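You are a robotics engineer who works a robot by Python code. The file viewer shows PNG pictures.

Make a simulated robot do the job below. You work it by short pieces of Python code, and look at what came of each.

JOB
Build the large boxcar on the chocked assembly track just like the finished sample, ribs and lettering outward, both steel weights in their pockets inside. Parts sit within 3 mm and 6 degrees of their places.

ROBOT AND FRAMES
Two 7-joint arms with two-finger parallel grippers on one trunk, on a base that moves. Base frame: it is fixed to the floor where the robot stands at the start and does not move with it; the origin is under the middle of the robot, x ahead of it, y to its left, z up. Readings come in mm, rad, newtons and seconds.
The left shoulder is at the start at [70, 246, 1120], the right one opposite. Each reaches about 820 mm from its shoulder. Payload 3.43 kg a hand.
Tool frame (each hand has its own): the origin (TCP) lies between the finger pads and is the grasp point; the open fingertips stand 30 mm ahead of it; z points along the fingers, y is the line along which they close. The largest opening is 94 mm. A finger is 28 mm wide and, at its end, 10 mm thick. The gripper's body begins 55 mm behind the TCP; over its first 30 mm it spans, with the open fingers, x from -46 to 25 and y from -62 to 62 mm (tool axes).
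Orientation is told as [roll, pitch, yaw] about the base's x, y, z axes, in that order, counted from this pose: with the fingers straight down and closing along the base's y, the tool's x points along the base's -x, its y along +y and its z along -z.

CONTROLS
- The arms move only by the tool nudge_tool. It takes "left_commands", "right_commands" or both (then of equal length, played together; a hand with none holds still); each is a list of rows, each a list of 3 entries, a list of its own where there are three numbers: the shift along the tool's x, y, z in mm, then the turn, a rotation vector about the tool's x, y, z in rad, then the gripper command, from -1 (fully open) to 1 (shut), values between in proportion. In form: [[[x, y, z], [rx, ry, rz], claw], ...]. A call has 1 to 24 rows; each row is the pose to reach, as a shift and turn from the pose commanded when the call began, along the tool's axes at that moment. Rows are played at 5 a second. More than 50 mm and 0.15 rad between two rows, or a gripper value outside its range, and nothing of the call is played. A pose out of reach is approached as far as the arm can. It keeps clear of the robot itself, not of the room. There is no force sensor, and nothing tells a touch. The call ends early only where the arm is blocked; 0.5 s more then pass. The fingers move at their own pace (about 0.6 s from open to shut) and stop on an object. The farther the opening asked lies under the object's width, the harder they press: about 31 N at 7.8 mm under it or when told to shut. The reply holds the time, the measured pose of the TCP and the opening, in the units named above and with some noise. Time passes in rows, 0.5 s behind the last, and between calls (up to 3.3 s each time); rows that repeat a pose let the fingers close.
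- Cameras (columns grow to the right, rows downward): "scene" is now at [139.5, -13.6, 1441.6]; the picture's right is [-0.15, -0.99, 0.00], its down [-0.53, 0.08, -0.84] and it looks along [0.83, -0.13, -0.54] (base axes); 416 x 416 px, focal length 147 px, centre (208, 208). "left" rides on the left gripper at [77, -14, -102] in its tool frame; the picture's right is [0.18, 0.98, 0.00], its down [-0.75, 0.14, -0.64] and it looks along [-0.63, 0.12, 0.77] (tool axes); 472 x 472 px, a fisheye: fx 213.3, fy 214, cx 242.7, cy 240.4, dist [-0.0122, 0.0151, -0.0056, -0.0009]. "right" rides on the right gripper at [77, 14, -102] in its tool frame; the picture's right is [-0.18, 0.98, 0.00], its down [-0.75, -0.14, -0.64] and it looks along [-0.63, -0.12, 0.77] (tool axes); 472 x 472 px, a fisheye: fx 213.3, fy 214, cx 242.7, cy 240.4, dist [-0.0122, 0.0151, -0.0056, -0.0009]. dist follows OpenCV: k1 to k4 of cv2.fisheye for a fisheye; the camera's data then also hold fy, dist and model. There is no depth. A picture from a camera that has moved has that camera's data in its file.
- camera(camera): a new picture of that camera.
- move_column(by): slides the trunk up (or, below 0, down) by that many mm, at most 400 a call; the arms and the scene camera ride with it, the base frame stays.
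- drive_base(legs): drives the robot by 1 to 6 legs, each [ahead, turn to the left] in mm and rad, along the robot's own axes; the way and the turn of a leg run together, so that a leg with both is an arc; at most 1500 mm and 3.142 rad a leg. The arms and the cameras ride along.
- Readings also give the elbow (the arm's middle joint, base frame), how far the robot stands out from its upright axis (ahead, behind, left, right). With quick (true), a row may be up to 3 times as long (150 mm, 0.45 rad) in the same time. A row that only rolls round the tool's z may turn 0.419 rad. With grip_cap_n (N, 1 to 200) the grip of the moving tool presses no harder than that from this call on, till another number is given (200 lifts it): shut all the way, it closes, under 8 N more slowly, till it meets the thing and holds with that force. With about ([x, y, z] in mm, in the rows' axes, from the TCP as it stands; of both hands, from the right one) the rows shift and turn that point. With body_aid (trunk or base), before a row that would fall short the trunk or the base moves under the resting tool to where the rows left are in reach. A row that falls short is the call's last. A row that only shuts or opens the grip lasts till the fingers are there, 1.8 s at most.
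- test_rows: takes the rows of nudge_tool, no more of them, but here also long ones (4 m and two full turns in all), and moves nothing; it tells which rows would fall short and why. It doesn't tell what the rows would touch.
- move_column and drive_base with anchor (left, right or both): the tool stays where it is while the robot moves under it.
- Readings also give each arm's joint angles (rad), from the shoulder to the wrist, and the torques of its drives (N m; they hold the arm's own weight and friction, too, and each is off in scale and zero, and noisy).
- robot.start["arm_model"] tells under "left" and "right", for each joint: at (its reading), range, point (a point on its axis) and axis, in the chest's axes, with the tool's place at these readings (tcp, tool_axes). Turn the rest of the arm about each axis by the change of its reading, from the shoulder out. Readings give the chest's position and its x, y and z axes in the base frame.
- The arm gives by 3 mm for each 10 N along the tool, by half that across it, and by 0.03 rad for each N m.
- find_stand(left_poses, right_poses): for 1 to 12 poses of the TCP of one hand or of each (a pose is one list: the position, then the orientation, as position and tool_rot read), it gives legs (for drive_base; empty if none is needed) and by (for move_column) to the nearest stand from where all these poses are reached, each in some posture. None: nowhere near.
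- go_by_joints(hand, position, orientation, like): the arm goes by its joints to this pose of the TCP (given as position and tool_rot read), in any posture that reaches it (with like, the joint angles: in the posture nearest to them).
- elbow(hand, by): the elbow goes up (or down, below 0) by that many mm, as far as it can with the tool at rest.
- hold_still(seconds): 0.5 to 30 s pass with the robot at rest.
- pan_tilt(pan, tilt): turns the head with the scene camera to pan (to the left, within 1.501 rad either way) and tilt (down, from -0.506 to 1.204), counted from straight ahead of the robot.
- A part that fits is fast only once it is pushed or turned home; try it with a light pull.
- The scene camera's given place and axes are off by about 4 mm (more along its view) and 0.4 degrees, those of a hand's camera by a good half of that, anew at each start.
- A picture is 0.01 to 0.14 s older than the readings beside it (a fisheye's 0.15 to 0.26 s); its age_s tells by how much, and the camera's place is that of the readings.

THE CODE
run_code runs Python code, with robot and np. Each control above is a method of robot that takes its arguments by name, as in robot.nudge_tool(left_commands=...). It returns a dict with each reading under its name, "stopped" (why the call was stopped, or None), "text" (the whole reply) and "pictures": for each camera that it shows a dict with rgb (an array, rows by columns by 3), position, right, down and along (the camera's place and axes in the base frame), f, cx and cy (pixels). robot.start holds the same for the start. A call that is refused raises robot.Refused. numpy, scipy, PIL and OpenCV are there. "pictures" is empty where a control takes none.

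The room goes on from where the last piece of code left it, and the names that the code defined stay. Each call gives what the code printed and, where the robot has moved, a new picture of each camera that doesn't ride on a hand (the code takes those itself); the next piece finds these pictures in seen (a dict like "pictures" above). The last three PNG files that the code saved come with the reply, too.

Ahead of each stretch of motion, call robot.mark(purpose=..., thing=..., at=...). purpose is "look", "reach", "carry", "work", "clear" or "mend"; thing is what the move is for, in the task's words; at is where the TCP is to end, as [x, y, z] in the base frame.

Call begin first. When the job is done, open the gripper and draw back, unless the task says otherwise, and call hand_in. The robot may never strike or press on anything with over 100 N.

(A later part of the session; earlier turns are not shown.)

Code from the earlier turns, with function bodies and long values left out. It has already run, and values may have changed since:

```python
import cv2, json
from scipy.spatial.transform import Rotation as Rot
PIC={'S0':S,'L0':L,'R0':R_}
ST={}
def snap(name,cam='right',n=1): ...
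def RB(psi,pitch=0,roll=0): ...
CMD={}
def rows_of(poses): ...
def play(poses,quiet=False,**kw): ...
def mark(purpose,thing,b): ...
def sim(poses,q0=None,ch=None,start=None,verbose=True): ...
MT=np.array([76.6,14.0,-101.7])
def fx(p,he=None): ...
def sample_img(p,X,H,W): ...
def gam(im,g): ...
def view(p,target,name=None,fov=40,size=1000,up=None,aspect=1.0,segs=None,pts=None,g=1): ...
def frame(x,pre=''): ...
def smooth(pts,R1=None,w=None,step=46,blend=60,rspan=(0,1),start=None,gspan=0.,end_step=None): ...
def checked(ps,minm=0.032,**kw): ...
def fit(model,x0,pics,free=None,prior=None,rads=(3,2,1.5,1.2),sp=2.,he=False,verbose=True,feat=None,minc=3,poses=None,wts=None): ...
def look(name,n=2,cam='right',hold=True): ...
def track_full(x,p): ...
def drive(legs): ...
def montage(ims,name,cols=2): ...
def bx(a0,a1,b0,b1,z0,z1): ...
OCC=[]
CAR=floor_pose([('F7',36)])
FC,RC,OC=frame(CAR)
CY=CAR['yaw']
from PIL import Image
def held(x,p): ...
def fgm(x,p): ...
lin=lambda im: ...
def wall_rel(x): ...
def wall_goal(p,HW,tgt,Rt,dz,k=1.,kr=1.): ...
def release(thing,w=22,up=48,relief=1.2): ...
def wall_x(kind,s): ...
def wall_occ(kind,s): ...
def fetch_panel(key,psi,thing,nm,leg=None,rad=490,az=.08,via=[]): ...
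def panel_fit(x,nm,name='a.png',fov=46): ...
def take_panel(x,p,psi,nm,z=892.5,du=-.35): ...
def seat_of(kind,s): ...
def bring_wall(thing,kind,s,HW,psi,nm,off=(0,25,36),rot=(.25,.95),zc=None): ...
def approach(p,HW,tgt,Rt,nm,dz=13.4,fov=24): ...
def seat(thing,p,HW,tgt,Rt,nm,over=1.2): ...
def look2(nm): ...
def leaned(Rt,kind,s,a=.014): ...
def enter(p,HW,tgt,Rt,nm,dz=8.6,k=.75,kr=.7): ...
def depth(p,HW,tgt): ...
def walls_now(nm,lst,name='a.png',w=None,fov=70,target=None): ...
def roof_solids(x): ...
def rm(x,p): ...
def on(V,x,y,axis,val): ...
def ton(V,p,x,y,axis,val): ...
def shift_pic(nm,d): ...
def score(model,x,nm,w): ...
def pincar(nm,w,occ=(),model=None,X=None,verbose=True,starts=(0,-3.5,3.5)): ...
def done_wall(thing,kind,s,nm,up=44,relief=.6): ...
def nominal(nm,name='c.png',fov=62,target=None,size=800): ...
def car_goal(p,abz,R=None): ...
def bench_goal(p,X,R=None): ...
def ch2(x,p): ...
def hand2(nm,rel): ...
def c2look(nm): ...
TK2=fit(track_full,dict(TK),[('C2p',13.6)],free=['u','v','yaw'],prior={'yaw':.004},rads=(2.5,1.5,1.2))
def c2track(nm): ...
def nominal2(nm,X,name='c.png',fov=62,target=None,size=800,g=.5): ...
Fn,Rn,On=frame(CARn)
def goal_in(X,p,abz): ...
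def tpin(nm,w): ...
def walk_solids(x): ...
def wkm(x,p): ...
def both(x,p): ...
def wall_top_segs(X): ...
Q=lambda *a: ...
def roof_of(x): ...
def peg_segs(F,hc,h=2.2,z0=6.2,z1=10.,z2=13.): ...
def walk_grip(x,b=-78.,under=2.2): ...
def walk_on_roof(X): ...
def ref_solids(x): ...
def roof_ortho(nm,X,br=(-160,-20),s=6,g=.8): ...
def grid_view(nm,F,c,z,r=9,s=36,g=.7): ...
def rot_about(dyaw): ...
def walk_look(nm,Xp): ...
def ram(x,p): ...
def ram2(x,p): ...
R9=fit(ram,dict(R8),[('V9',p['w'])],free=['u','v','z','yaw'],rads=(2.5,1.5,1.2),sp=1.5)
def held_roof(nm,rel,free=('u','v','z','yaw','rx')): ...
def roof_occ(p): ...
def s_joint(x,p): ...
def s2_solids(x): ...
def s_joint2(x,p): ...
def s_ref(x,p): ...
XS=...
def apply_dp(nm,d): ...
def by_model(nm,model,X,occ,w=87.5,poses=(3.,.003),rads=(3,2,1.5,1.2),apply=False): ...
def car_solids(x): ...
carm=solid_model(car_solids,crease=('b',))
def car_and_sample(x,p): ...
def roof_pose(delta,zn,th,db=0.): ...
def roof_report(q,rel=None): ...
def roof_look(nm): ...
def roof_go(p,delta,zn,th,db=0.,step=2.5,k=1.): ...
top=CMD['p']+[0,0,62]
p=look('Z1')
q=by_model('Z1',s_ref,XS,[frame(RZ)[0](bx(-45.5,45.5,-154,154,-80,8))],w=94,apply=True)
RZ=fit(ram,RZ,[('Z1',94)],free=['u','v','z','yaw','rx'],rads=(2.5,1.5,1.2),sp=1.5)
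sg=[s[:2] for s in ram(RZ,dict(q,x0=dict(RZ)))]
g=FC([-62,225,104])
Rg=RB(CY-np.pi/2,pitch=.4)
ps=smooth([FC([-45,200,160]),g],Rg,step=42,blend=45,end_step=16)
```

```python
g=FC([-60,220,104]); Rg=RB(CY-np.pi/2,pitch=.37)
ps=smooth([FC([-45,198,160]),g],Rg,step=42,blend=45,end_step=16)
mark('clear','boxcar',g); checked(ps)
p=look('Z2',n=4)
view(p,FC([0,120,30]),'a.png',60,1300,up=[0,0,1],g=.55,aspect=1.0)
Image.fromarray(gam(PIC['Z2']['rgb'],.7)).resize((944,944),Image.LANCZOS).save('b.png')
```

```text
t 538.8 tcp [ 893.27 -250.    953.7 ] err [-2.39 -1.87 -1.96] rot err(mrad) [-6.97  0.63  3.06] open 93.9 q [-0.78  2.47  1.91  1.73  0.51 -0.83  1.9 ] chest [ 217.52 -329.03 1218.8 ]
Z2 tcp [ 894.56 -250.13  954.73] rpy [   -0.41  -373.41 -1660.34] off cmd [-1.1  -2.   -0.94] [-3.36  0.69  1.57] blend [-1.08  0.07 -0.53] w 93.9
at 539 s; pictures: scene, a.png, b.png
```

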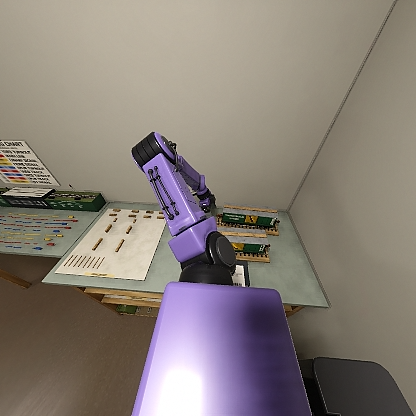

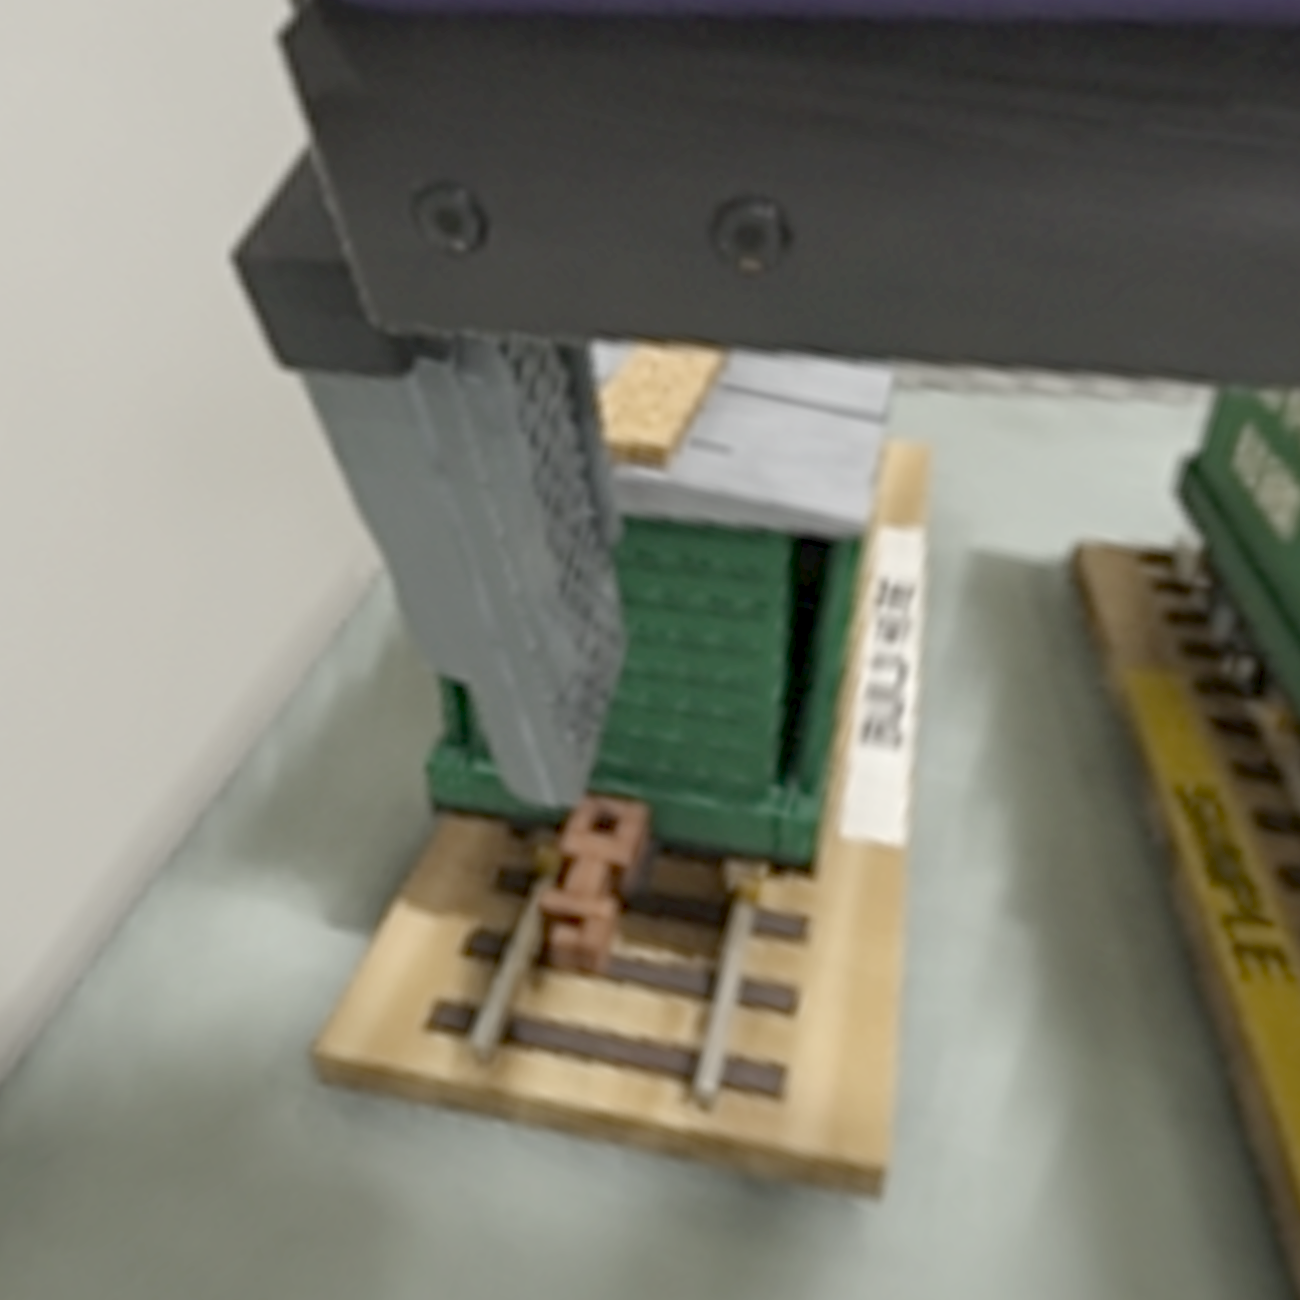

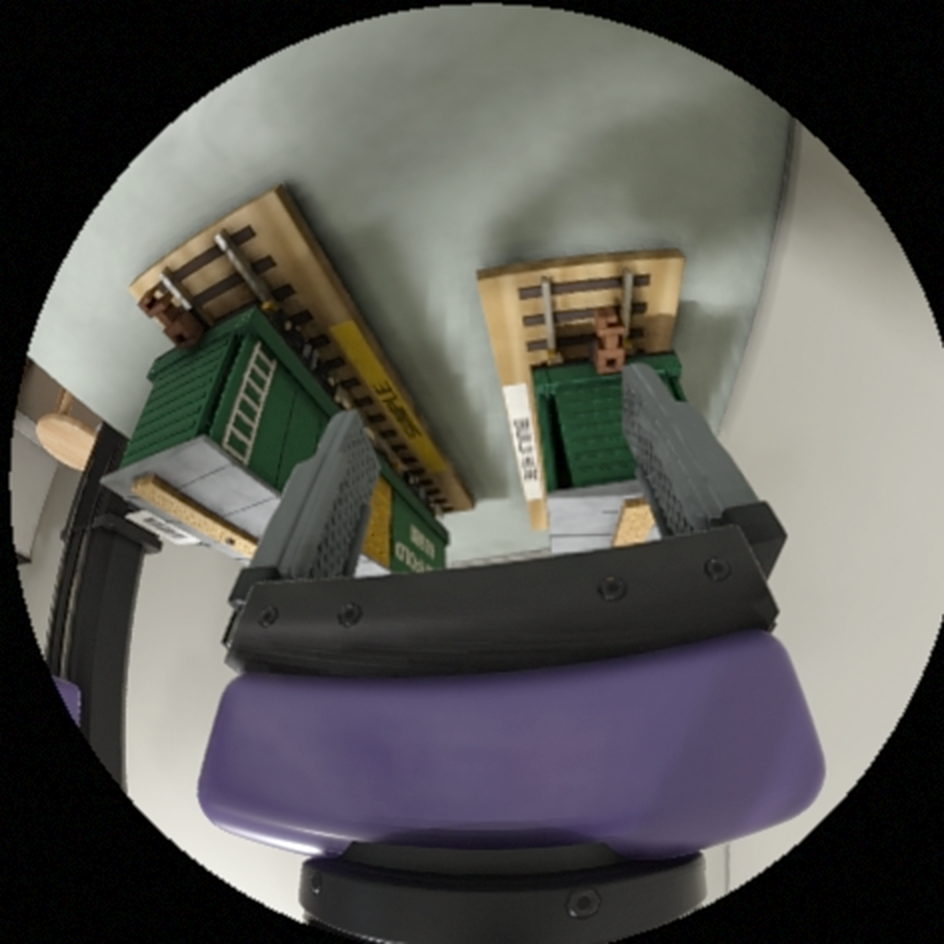

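```python
OCC[:]=[FC(bx(-46,46,-155,155,-3,90)),FC(bx(-10,10,150,192,-1,14))]
def both_tracks(x,p): return s_ref(XS,dict(p,x0=XS))+[s[:2]+(None,) for s in track_full(dict(TK2,u=934.2,v=-472.5),dict(p,x0=TK2))]
q=by_model('Z2',both_tracks,dict(u=0),list(OCC),w=94,apply=True)
FS=frame(dict(u=XS['u']+XS['du'],v=XS['v']+XS['dv']*.5,z=851.66,yaw=XS['yaw']))[0]
def end_ortho(nm,F,b,s=6,g=.5):
    p=fx(nm); aa,zz=np.meshgrid(60-(np.arange(120*s)+.5)/s,100-(np.arange(150*s)+.5)/s)
    im=np.ascontiguousarray(gam(sample_img(p,F(np.c_[aa.ravel(),np.full(aa.size,b),zz.ravel()]),*aa.shape),g))
    for z in(0,14.8,78.3):
        y=int((100-z)*s)
        for x0 in range(0,120*s,60): cv2.line(im,(x0,y),(x0+14,y),(255,0,255),1)
    for a in(-42.6,42.6,0):
        x=int((60-a)*s)
        for y0 in range(0,150*s,60): cv2.line(im,(x,y0),(x,y0+14),(0,255,255),1)
    return im
montage([end_ortho('Z2',FC,151.5),end_ortho('Z2',FS,151.5)],'a.png')
q['name']='Z2'
sg=[s[:2] for s in carm(CAR,dict(q,x0=dict(CAR)))]+[s[:2]+((0,255,255),) for s in ram(RZ,dict(q,x0=dict(RZ)))]
montage([view(q,FC([-20,140,35]),None,40,900,up=[0,0,1],g=.5,segs=sg),view(q,FC([-20,140,35]),None,40,900,up=[0,0,1],g=.5)],'b.png')
```

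```text
Z2 dp [ 0.37  1.77 -1.35 -3.74  1.13  1.48] tcp in car [-60.6  219.43 102.14] rpy [  -1.26 -377.24    3.51]
at 539 s; pictures: a.png, b.png
```

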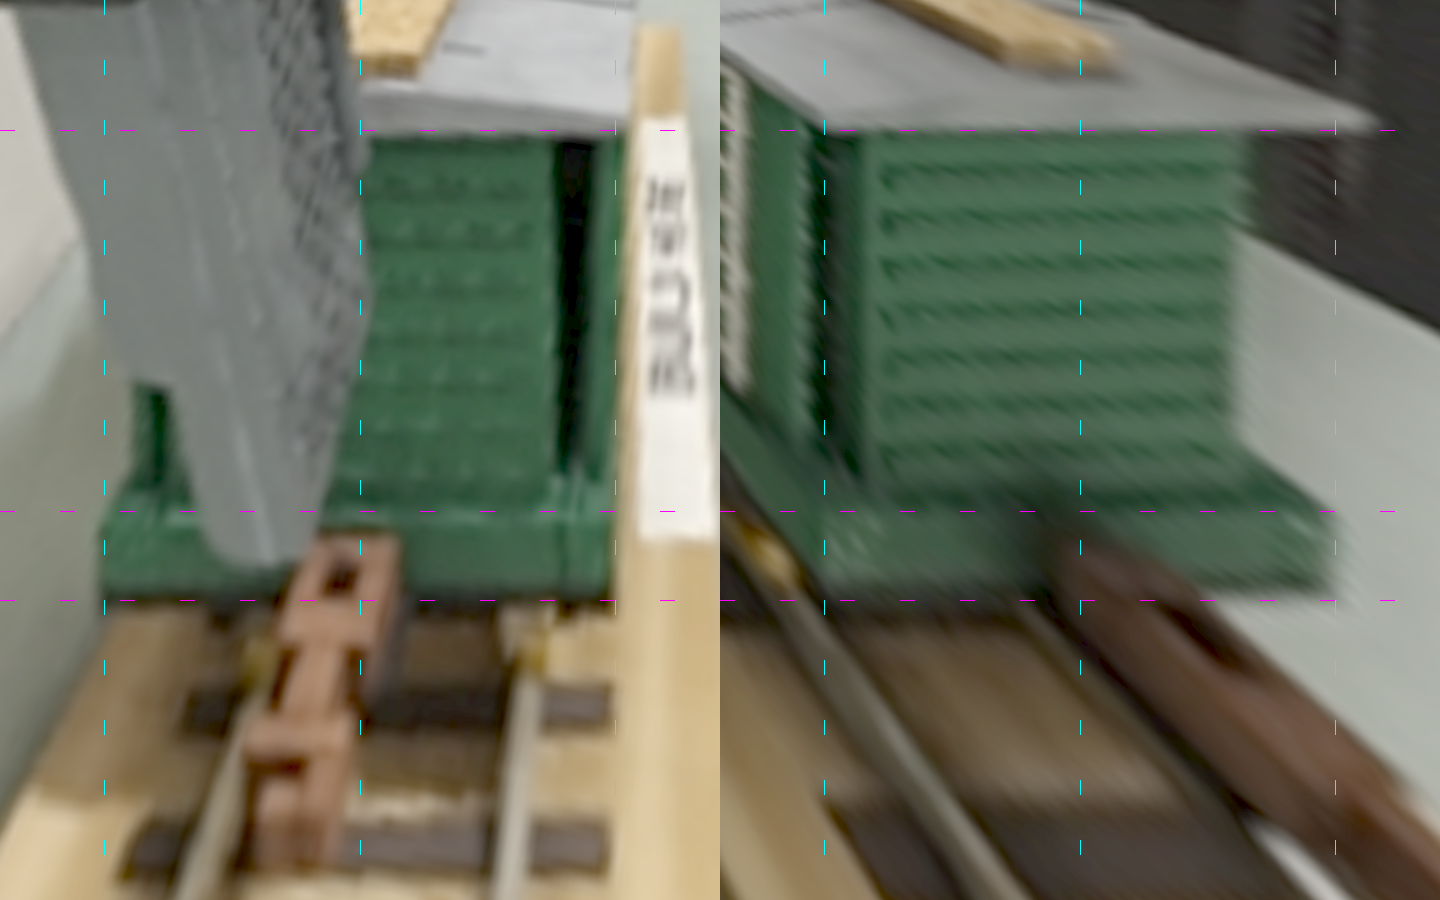

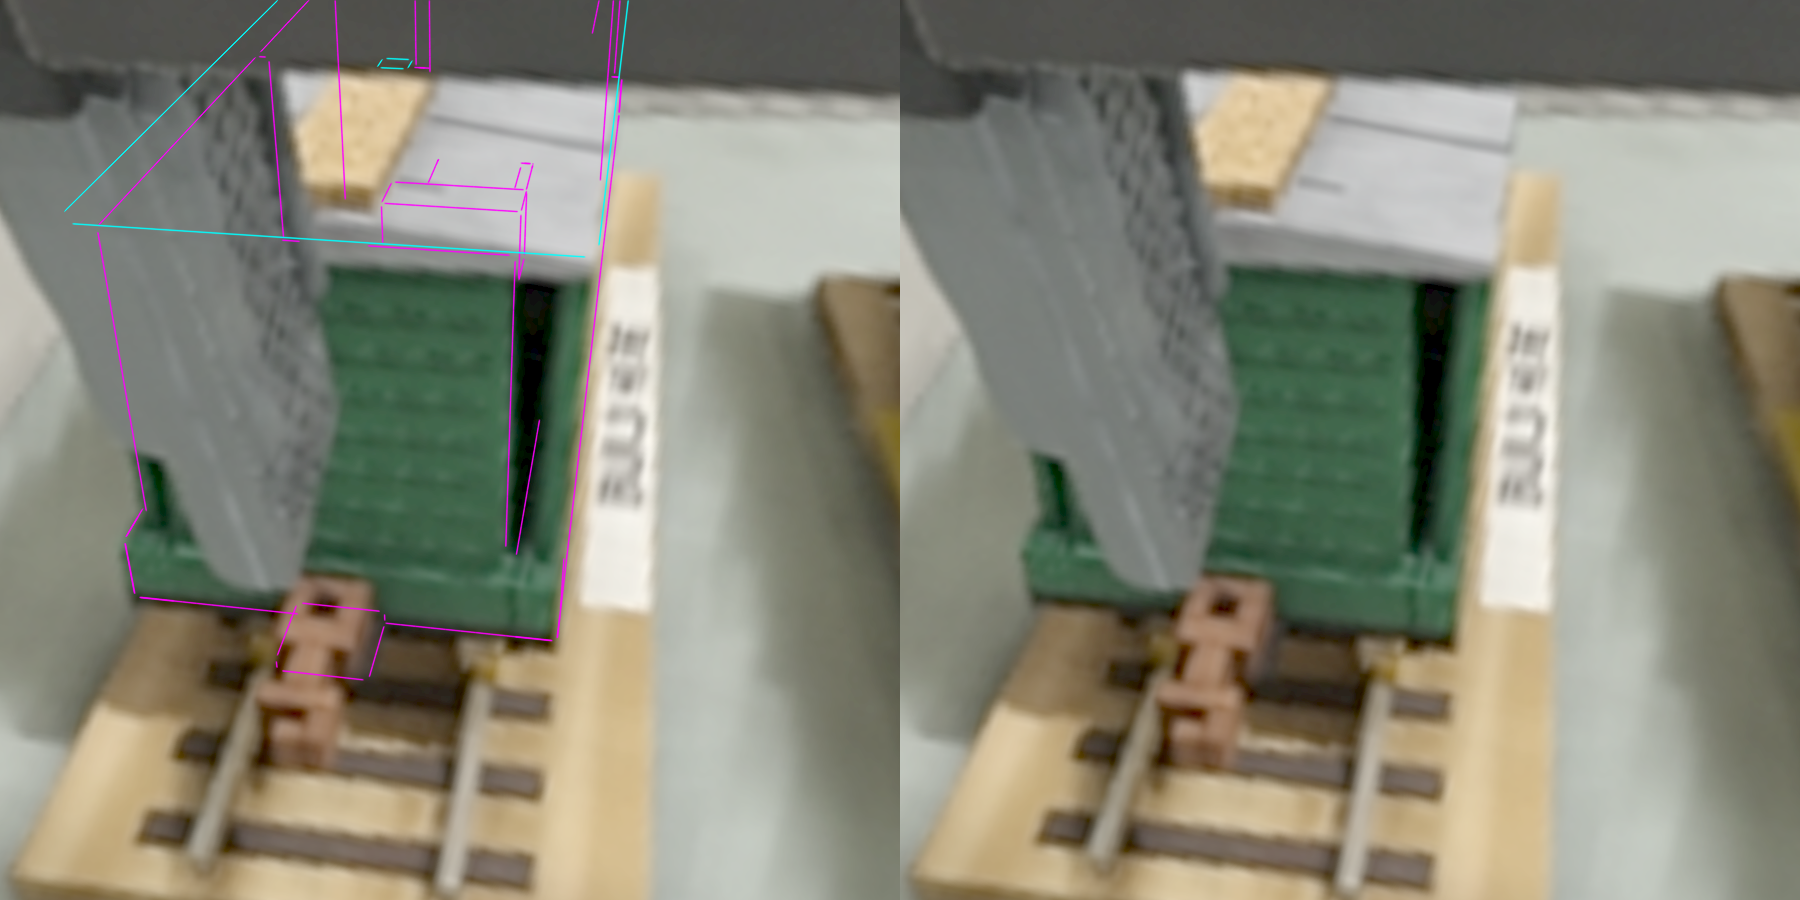

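```python
def top_ortho(nm,F,bc,z,s=9,g=.5):
    p=fx(nm); aa,bb=np.meshgrid(-25+(np.arange(50*s)+.5)/s,bc+27-(np.arange(54*s)+.5)/s)
    return gam(sample_img(p,F(np.c_[aa.ravel(),bb.ravel(),np.full(aa.size,z)]),*aa.shape),g)
montage([top_ortho('Z2',FC,172,12.),top_ortho('Z2',FS,172,12.),top_ortho('T2',Fn,-172,12.),top_ortho('T1',FS,-172,12.)],'a.png',cols=4)
sp=snap('S9','scene',4); ps_=fx('S9')
montage([view(ps_,[780,250,807],None,42,800,g=.9),view(ps_,[850,-420,870],None,36,800,g=.8)],'b.png')
```

```text
at 539 s; pictures: a.png, b.png
```

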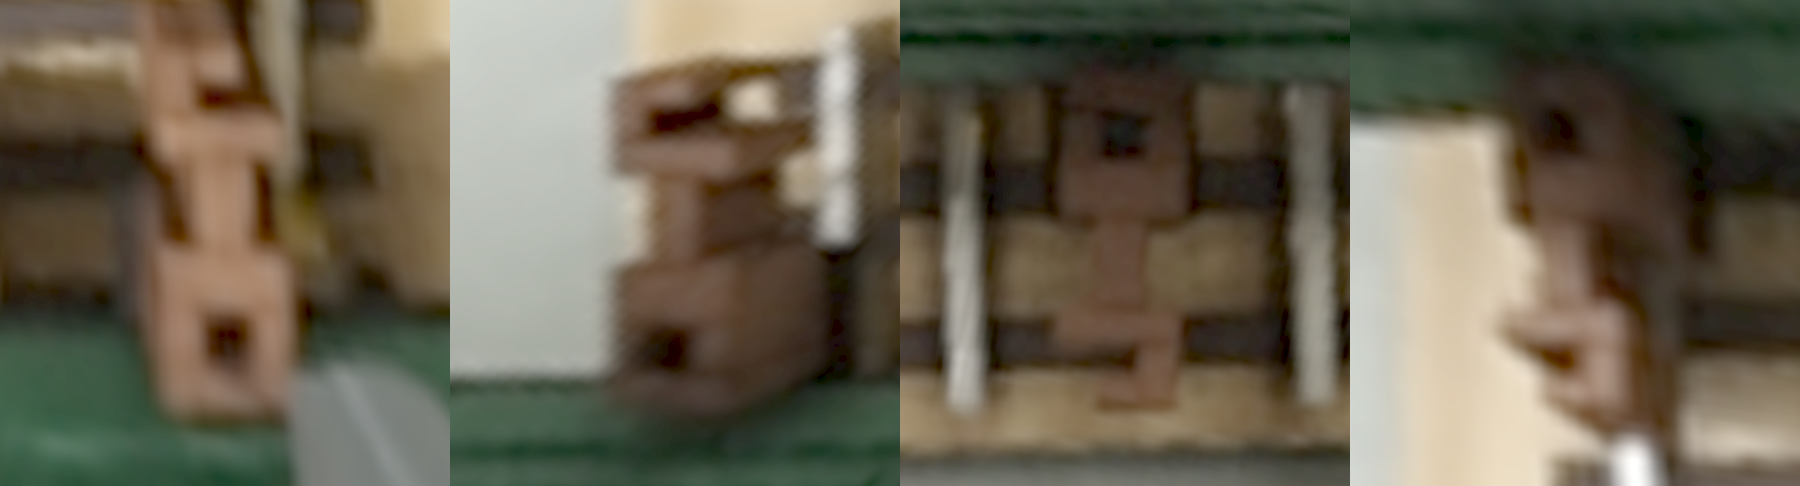

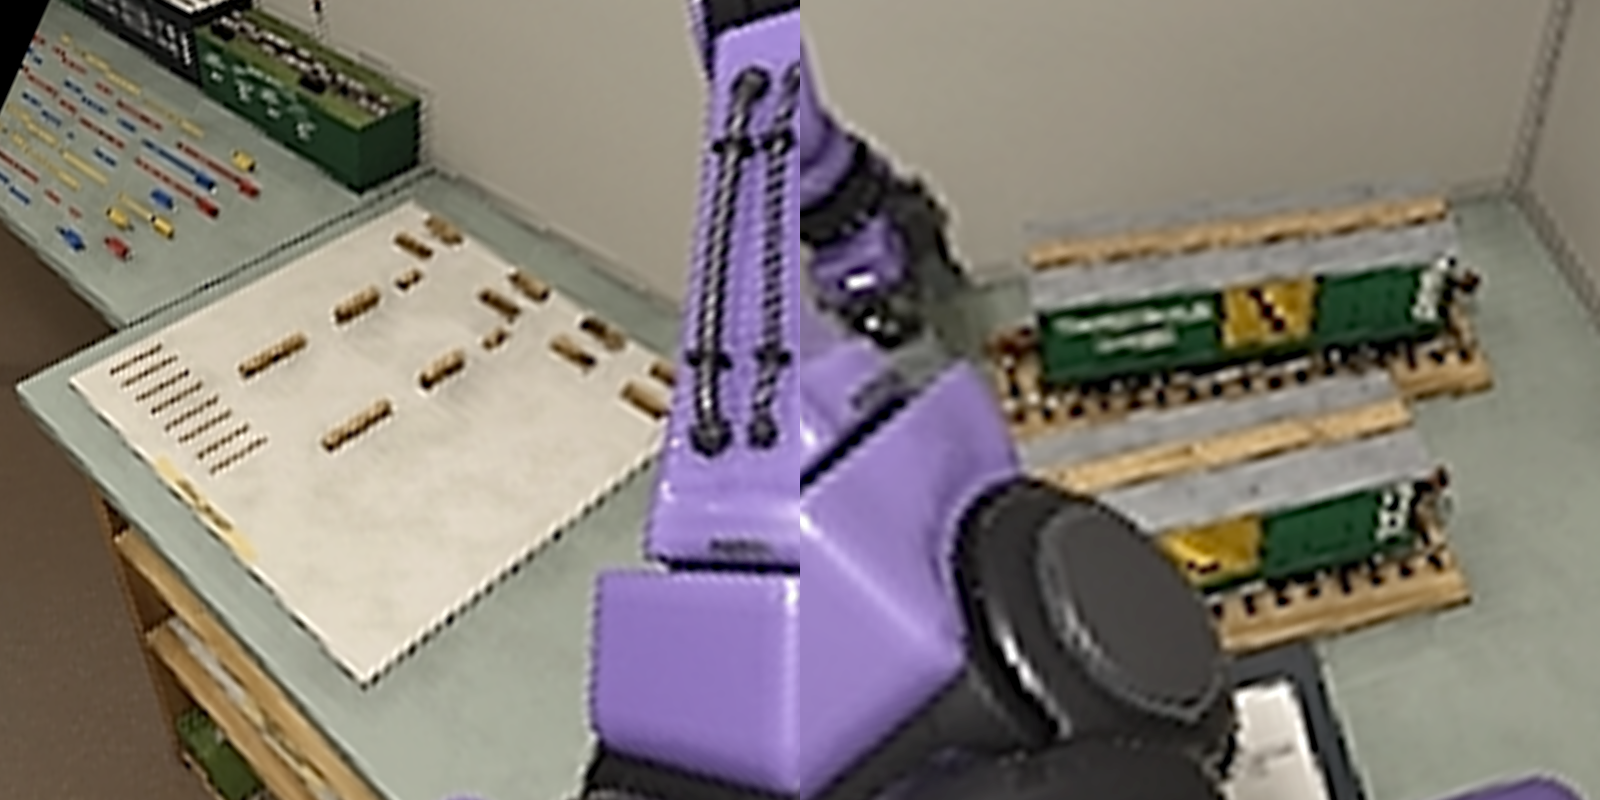

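```python
best=None
for tgt,pt_ in (([880,-130,1030],.1),([870,-140,1040],0.),([850,-150,1040],0.),([880,-120,1010],0.),([890,-120,1020],.2)):
    ps=smooth([np.array(tgt,float)],RB(CY-np.pi/2+.25,pitch=pt_),step=40,end_step=18); o=sim(ps,verbose=False); print(tgt,pt_,'margin %.3f err %.1f elbow %.0f'%(o[:,11].min(),o[:,10].max(),o[:,9].min()),o[-1,:7])
    if o[:,10].max()<1 and (best is None or o[:,11].min()>best[0]+.005): best=(o[:,11].min(),ps)
if best and best[0]>.035:
    mark('clear','boxcar',best[1][-1][0]); checked(best[1])
    p=look('Z3',n=3); Image.fromarray(gam(PIC['Z3']['rgb'],.7)).resize((944,944),Image.LANCZOS).save('a.png')
    snap('S10','scene',4); view(fx('S10'),[850,-420,870],'b.png',40,900,g=.8)
```

```text
[880, -130, 1030] 0.1 margin 0.030 err 11.2 elbow 1386 [-0.12  2.54  2.    1.79 -0.07 -0.94  2.23]
[870, -140, 1040] 0.0 margin 0.030 err 15.1 elbow 1392 [ 0.1   2.54  1.92  1.85 -0.16 -0.93  2.25]
[850, -150, 1040] 0.0 margin 0.030 err 20.1 elbow 1395 [ 0.3   2.54  1.89  1.95 -0.38 -0.97  2.43]
[880, -120, 1010] 0.0 margin 0.030 err 6.7 elbow 1386 [-0.24  2.54  1.98  1.78  0.22 -0.83  1.95]
[890, -120, 1020] 0.2 margin 0.030 err 7.2 elbow 1376 [-0.31  2.54  2.07  1.71  0.01 -0.97  2.24]
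at 539 s; pictures: none, as the robot has not moved
```

```python
best=None
for tgt in ([880,-170,1050],[860,-200,1060],[900,-160,1050],[840,-230,1070],[820,-250,1080]):
  for psi,pt_ in ((-1.66,0),(-1.0,0),(-.6,0),(-1.,-.2),(-1.66,-.2)):
    ps=smooth([np.array(tgt,float)],RB(psi,pitch=pt_),step=40,end_step=18); o=sim(ps,verbose=False)
    if o[:,10].max()<1 and o[:,11].min()>.035: print(tgt,psi,pt_,len(ps),'margin %.3f end margin %.2f'%(o[:,11].min(),o[-1,11]))
print(robot.test_rows(right_commands=rows_of(smooth([np.array([880,-150,1050.])],RB(-1.66,pitch=.1),step=40,end_step=18)))['text'])
```

```text
every row is in reach
at 539 s; pictures: scene
```

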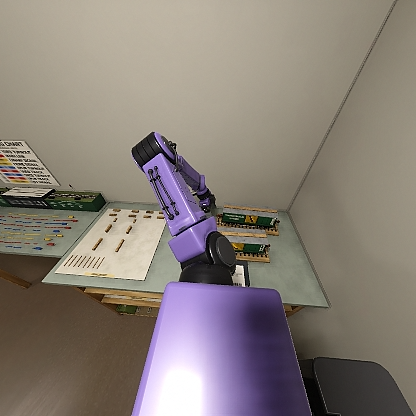

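```python
mark('clear','boxcar',CMD['p']+[0,200,0])
drive([[200,0]])
p=look('Z3',n=3,hold=False); snap('S10','scene',4)
montage([view(p,[850,-380,870],None,62,900,up=[0,0,1],g=.6),view(fx('S10'),[850,-420,870],None,34,900,g=.8)],'a.png'); print(ST['right_gripper_width'],ST['left_gripper_width'])
```

```text
base [219.108, -130.728, 1.565] planned [218.744, -128.994, 1.566] legs [[200, 0]] tcp [895.37 -52.33 954.5 ]
Z3 tcp [895.55 -52.32 955.22] rpy [   -0.97  -367.59 -1659.25] off cmd [-0.36 -0.79 -0.06] [-0.6   0.78  3.38] blend [-0.18 -0.01 -0.12] w 93.9
93.9 94.1
at 541 s; pictures: scene, a.png
```

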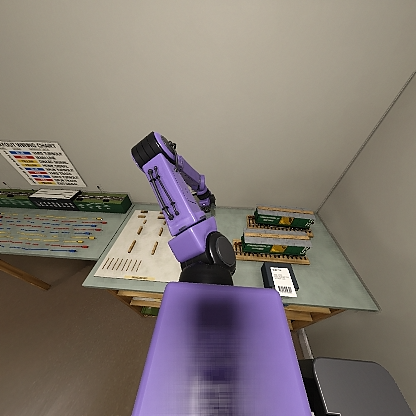

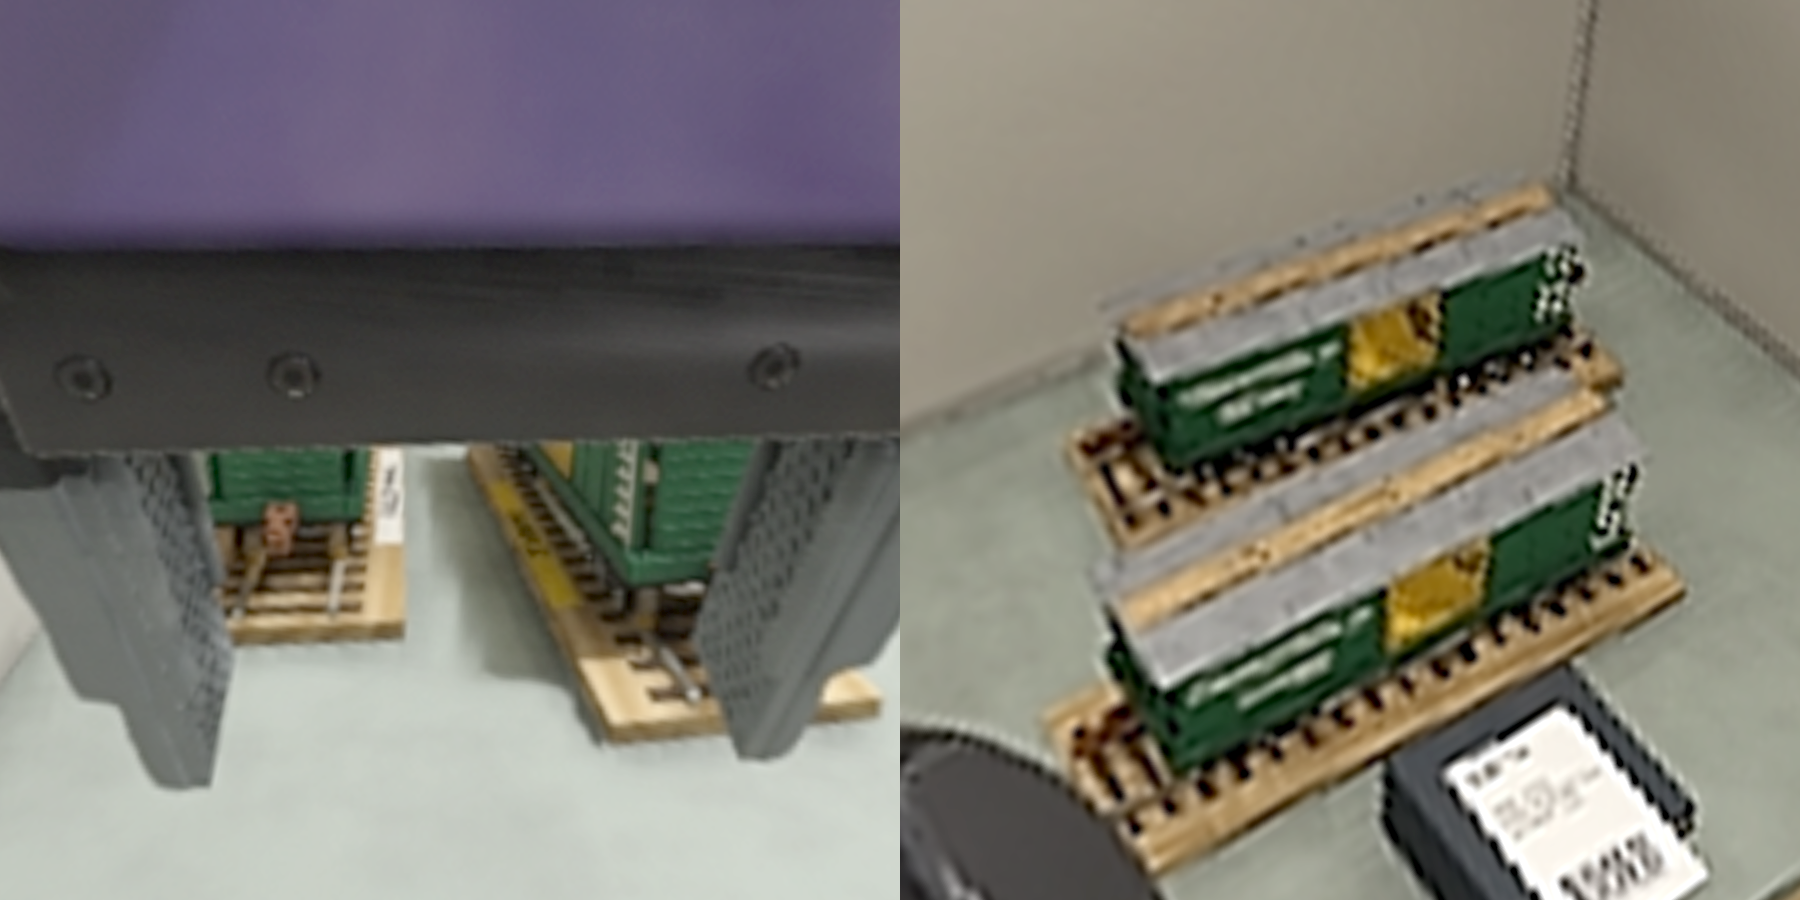

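Request:
hand_in()

```text
Handed in.
```

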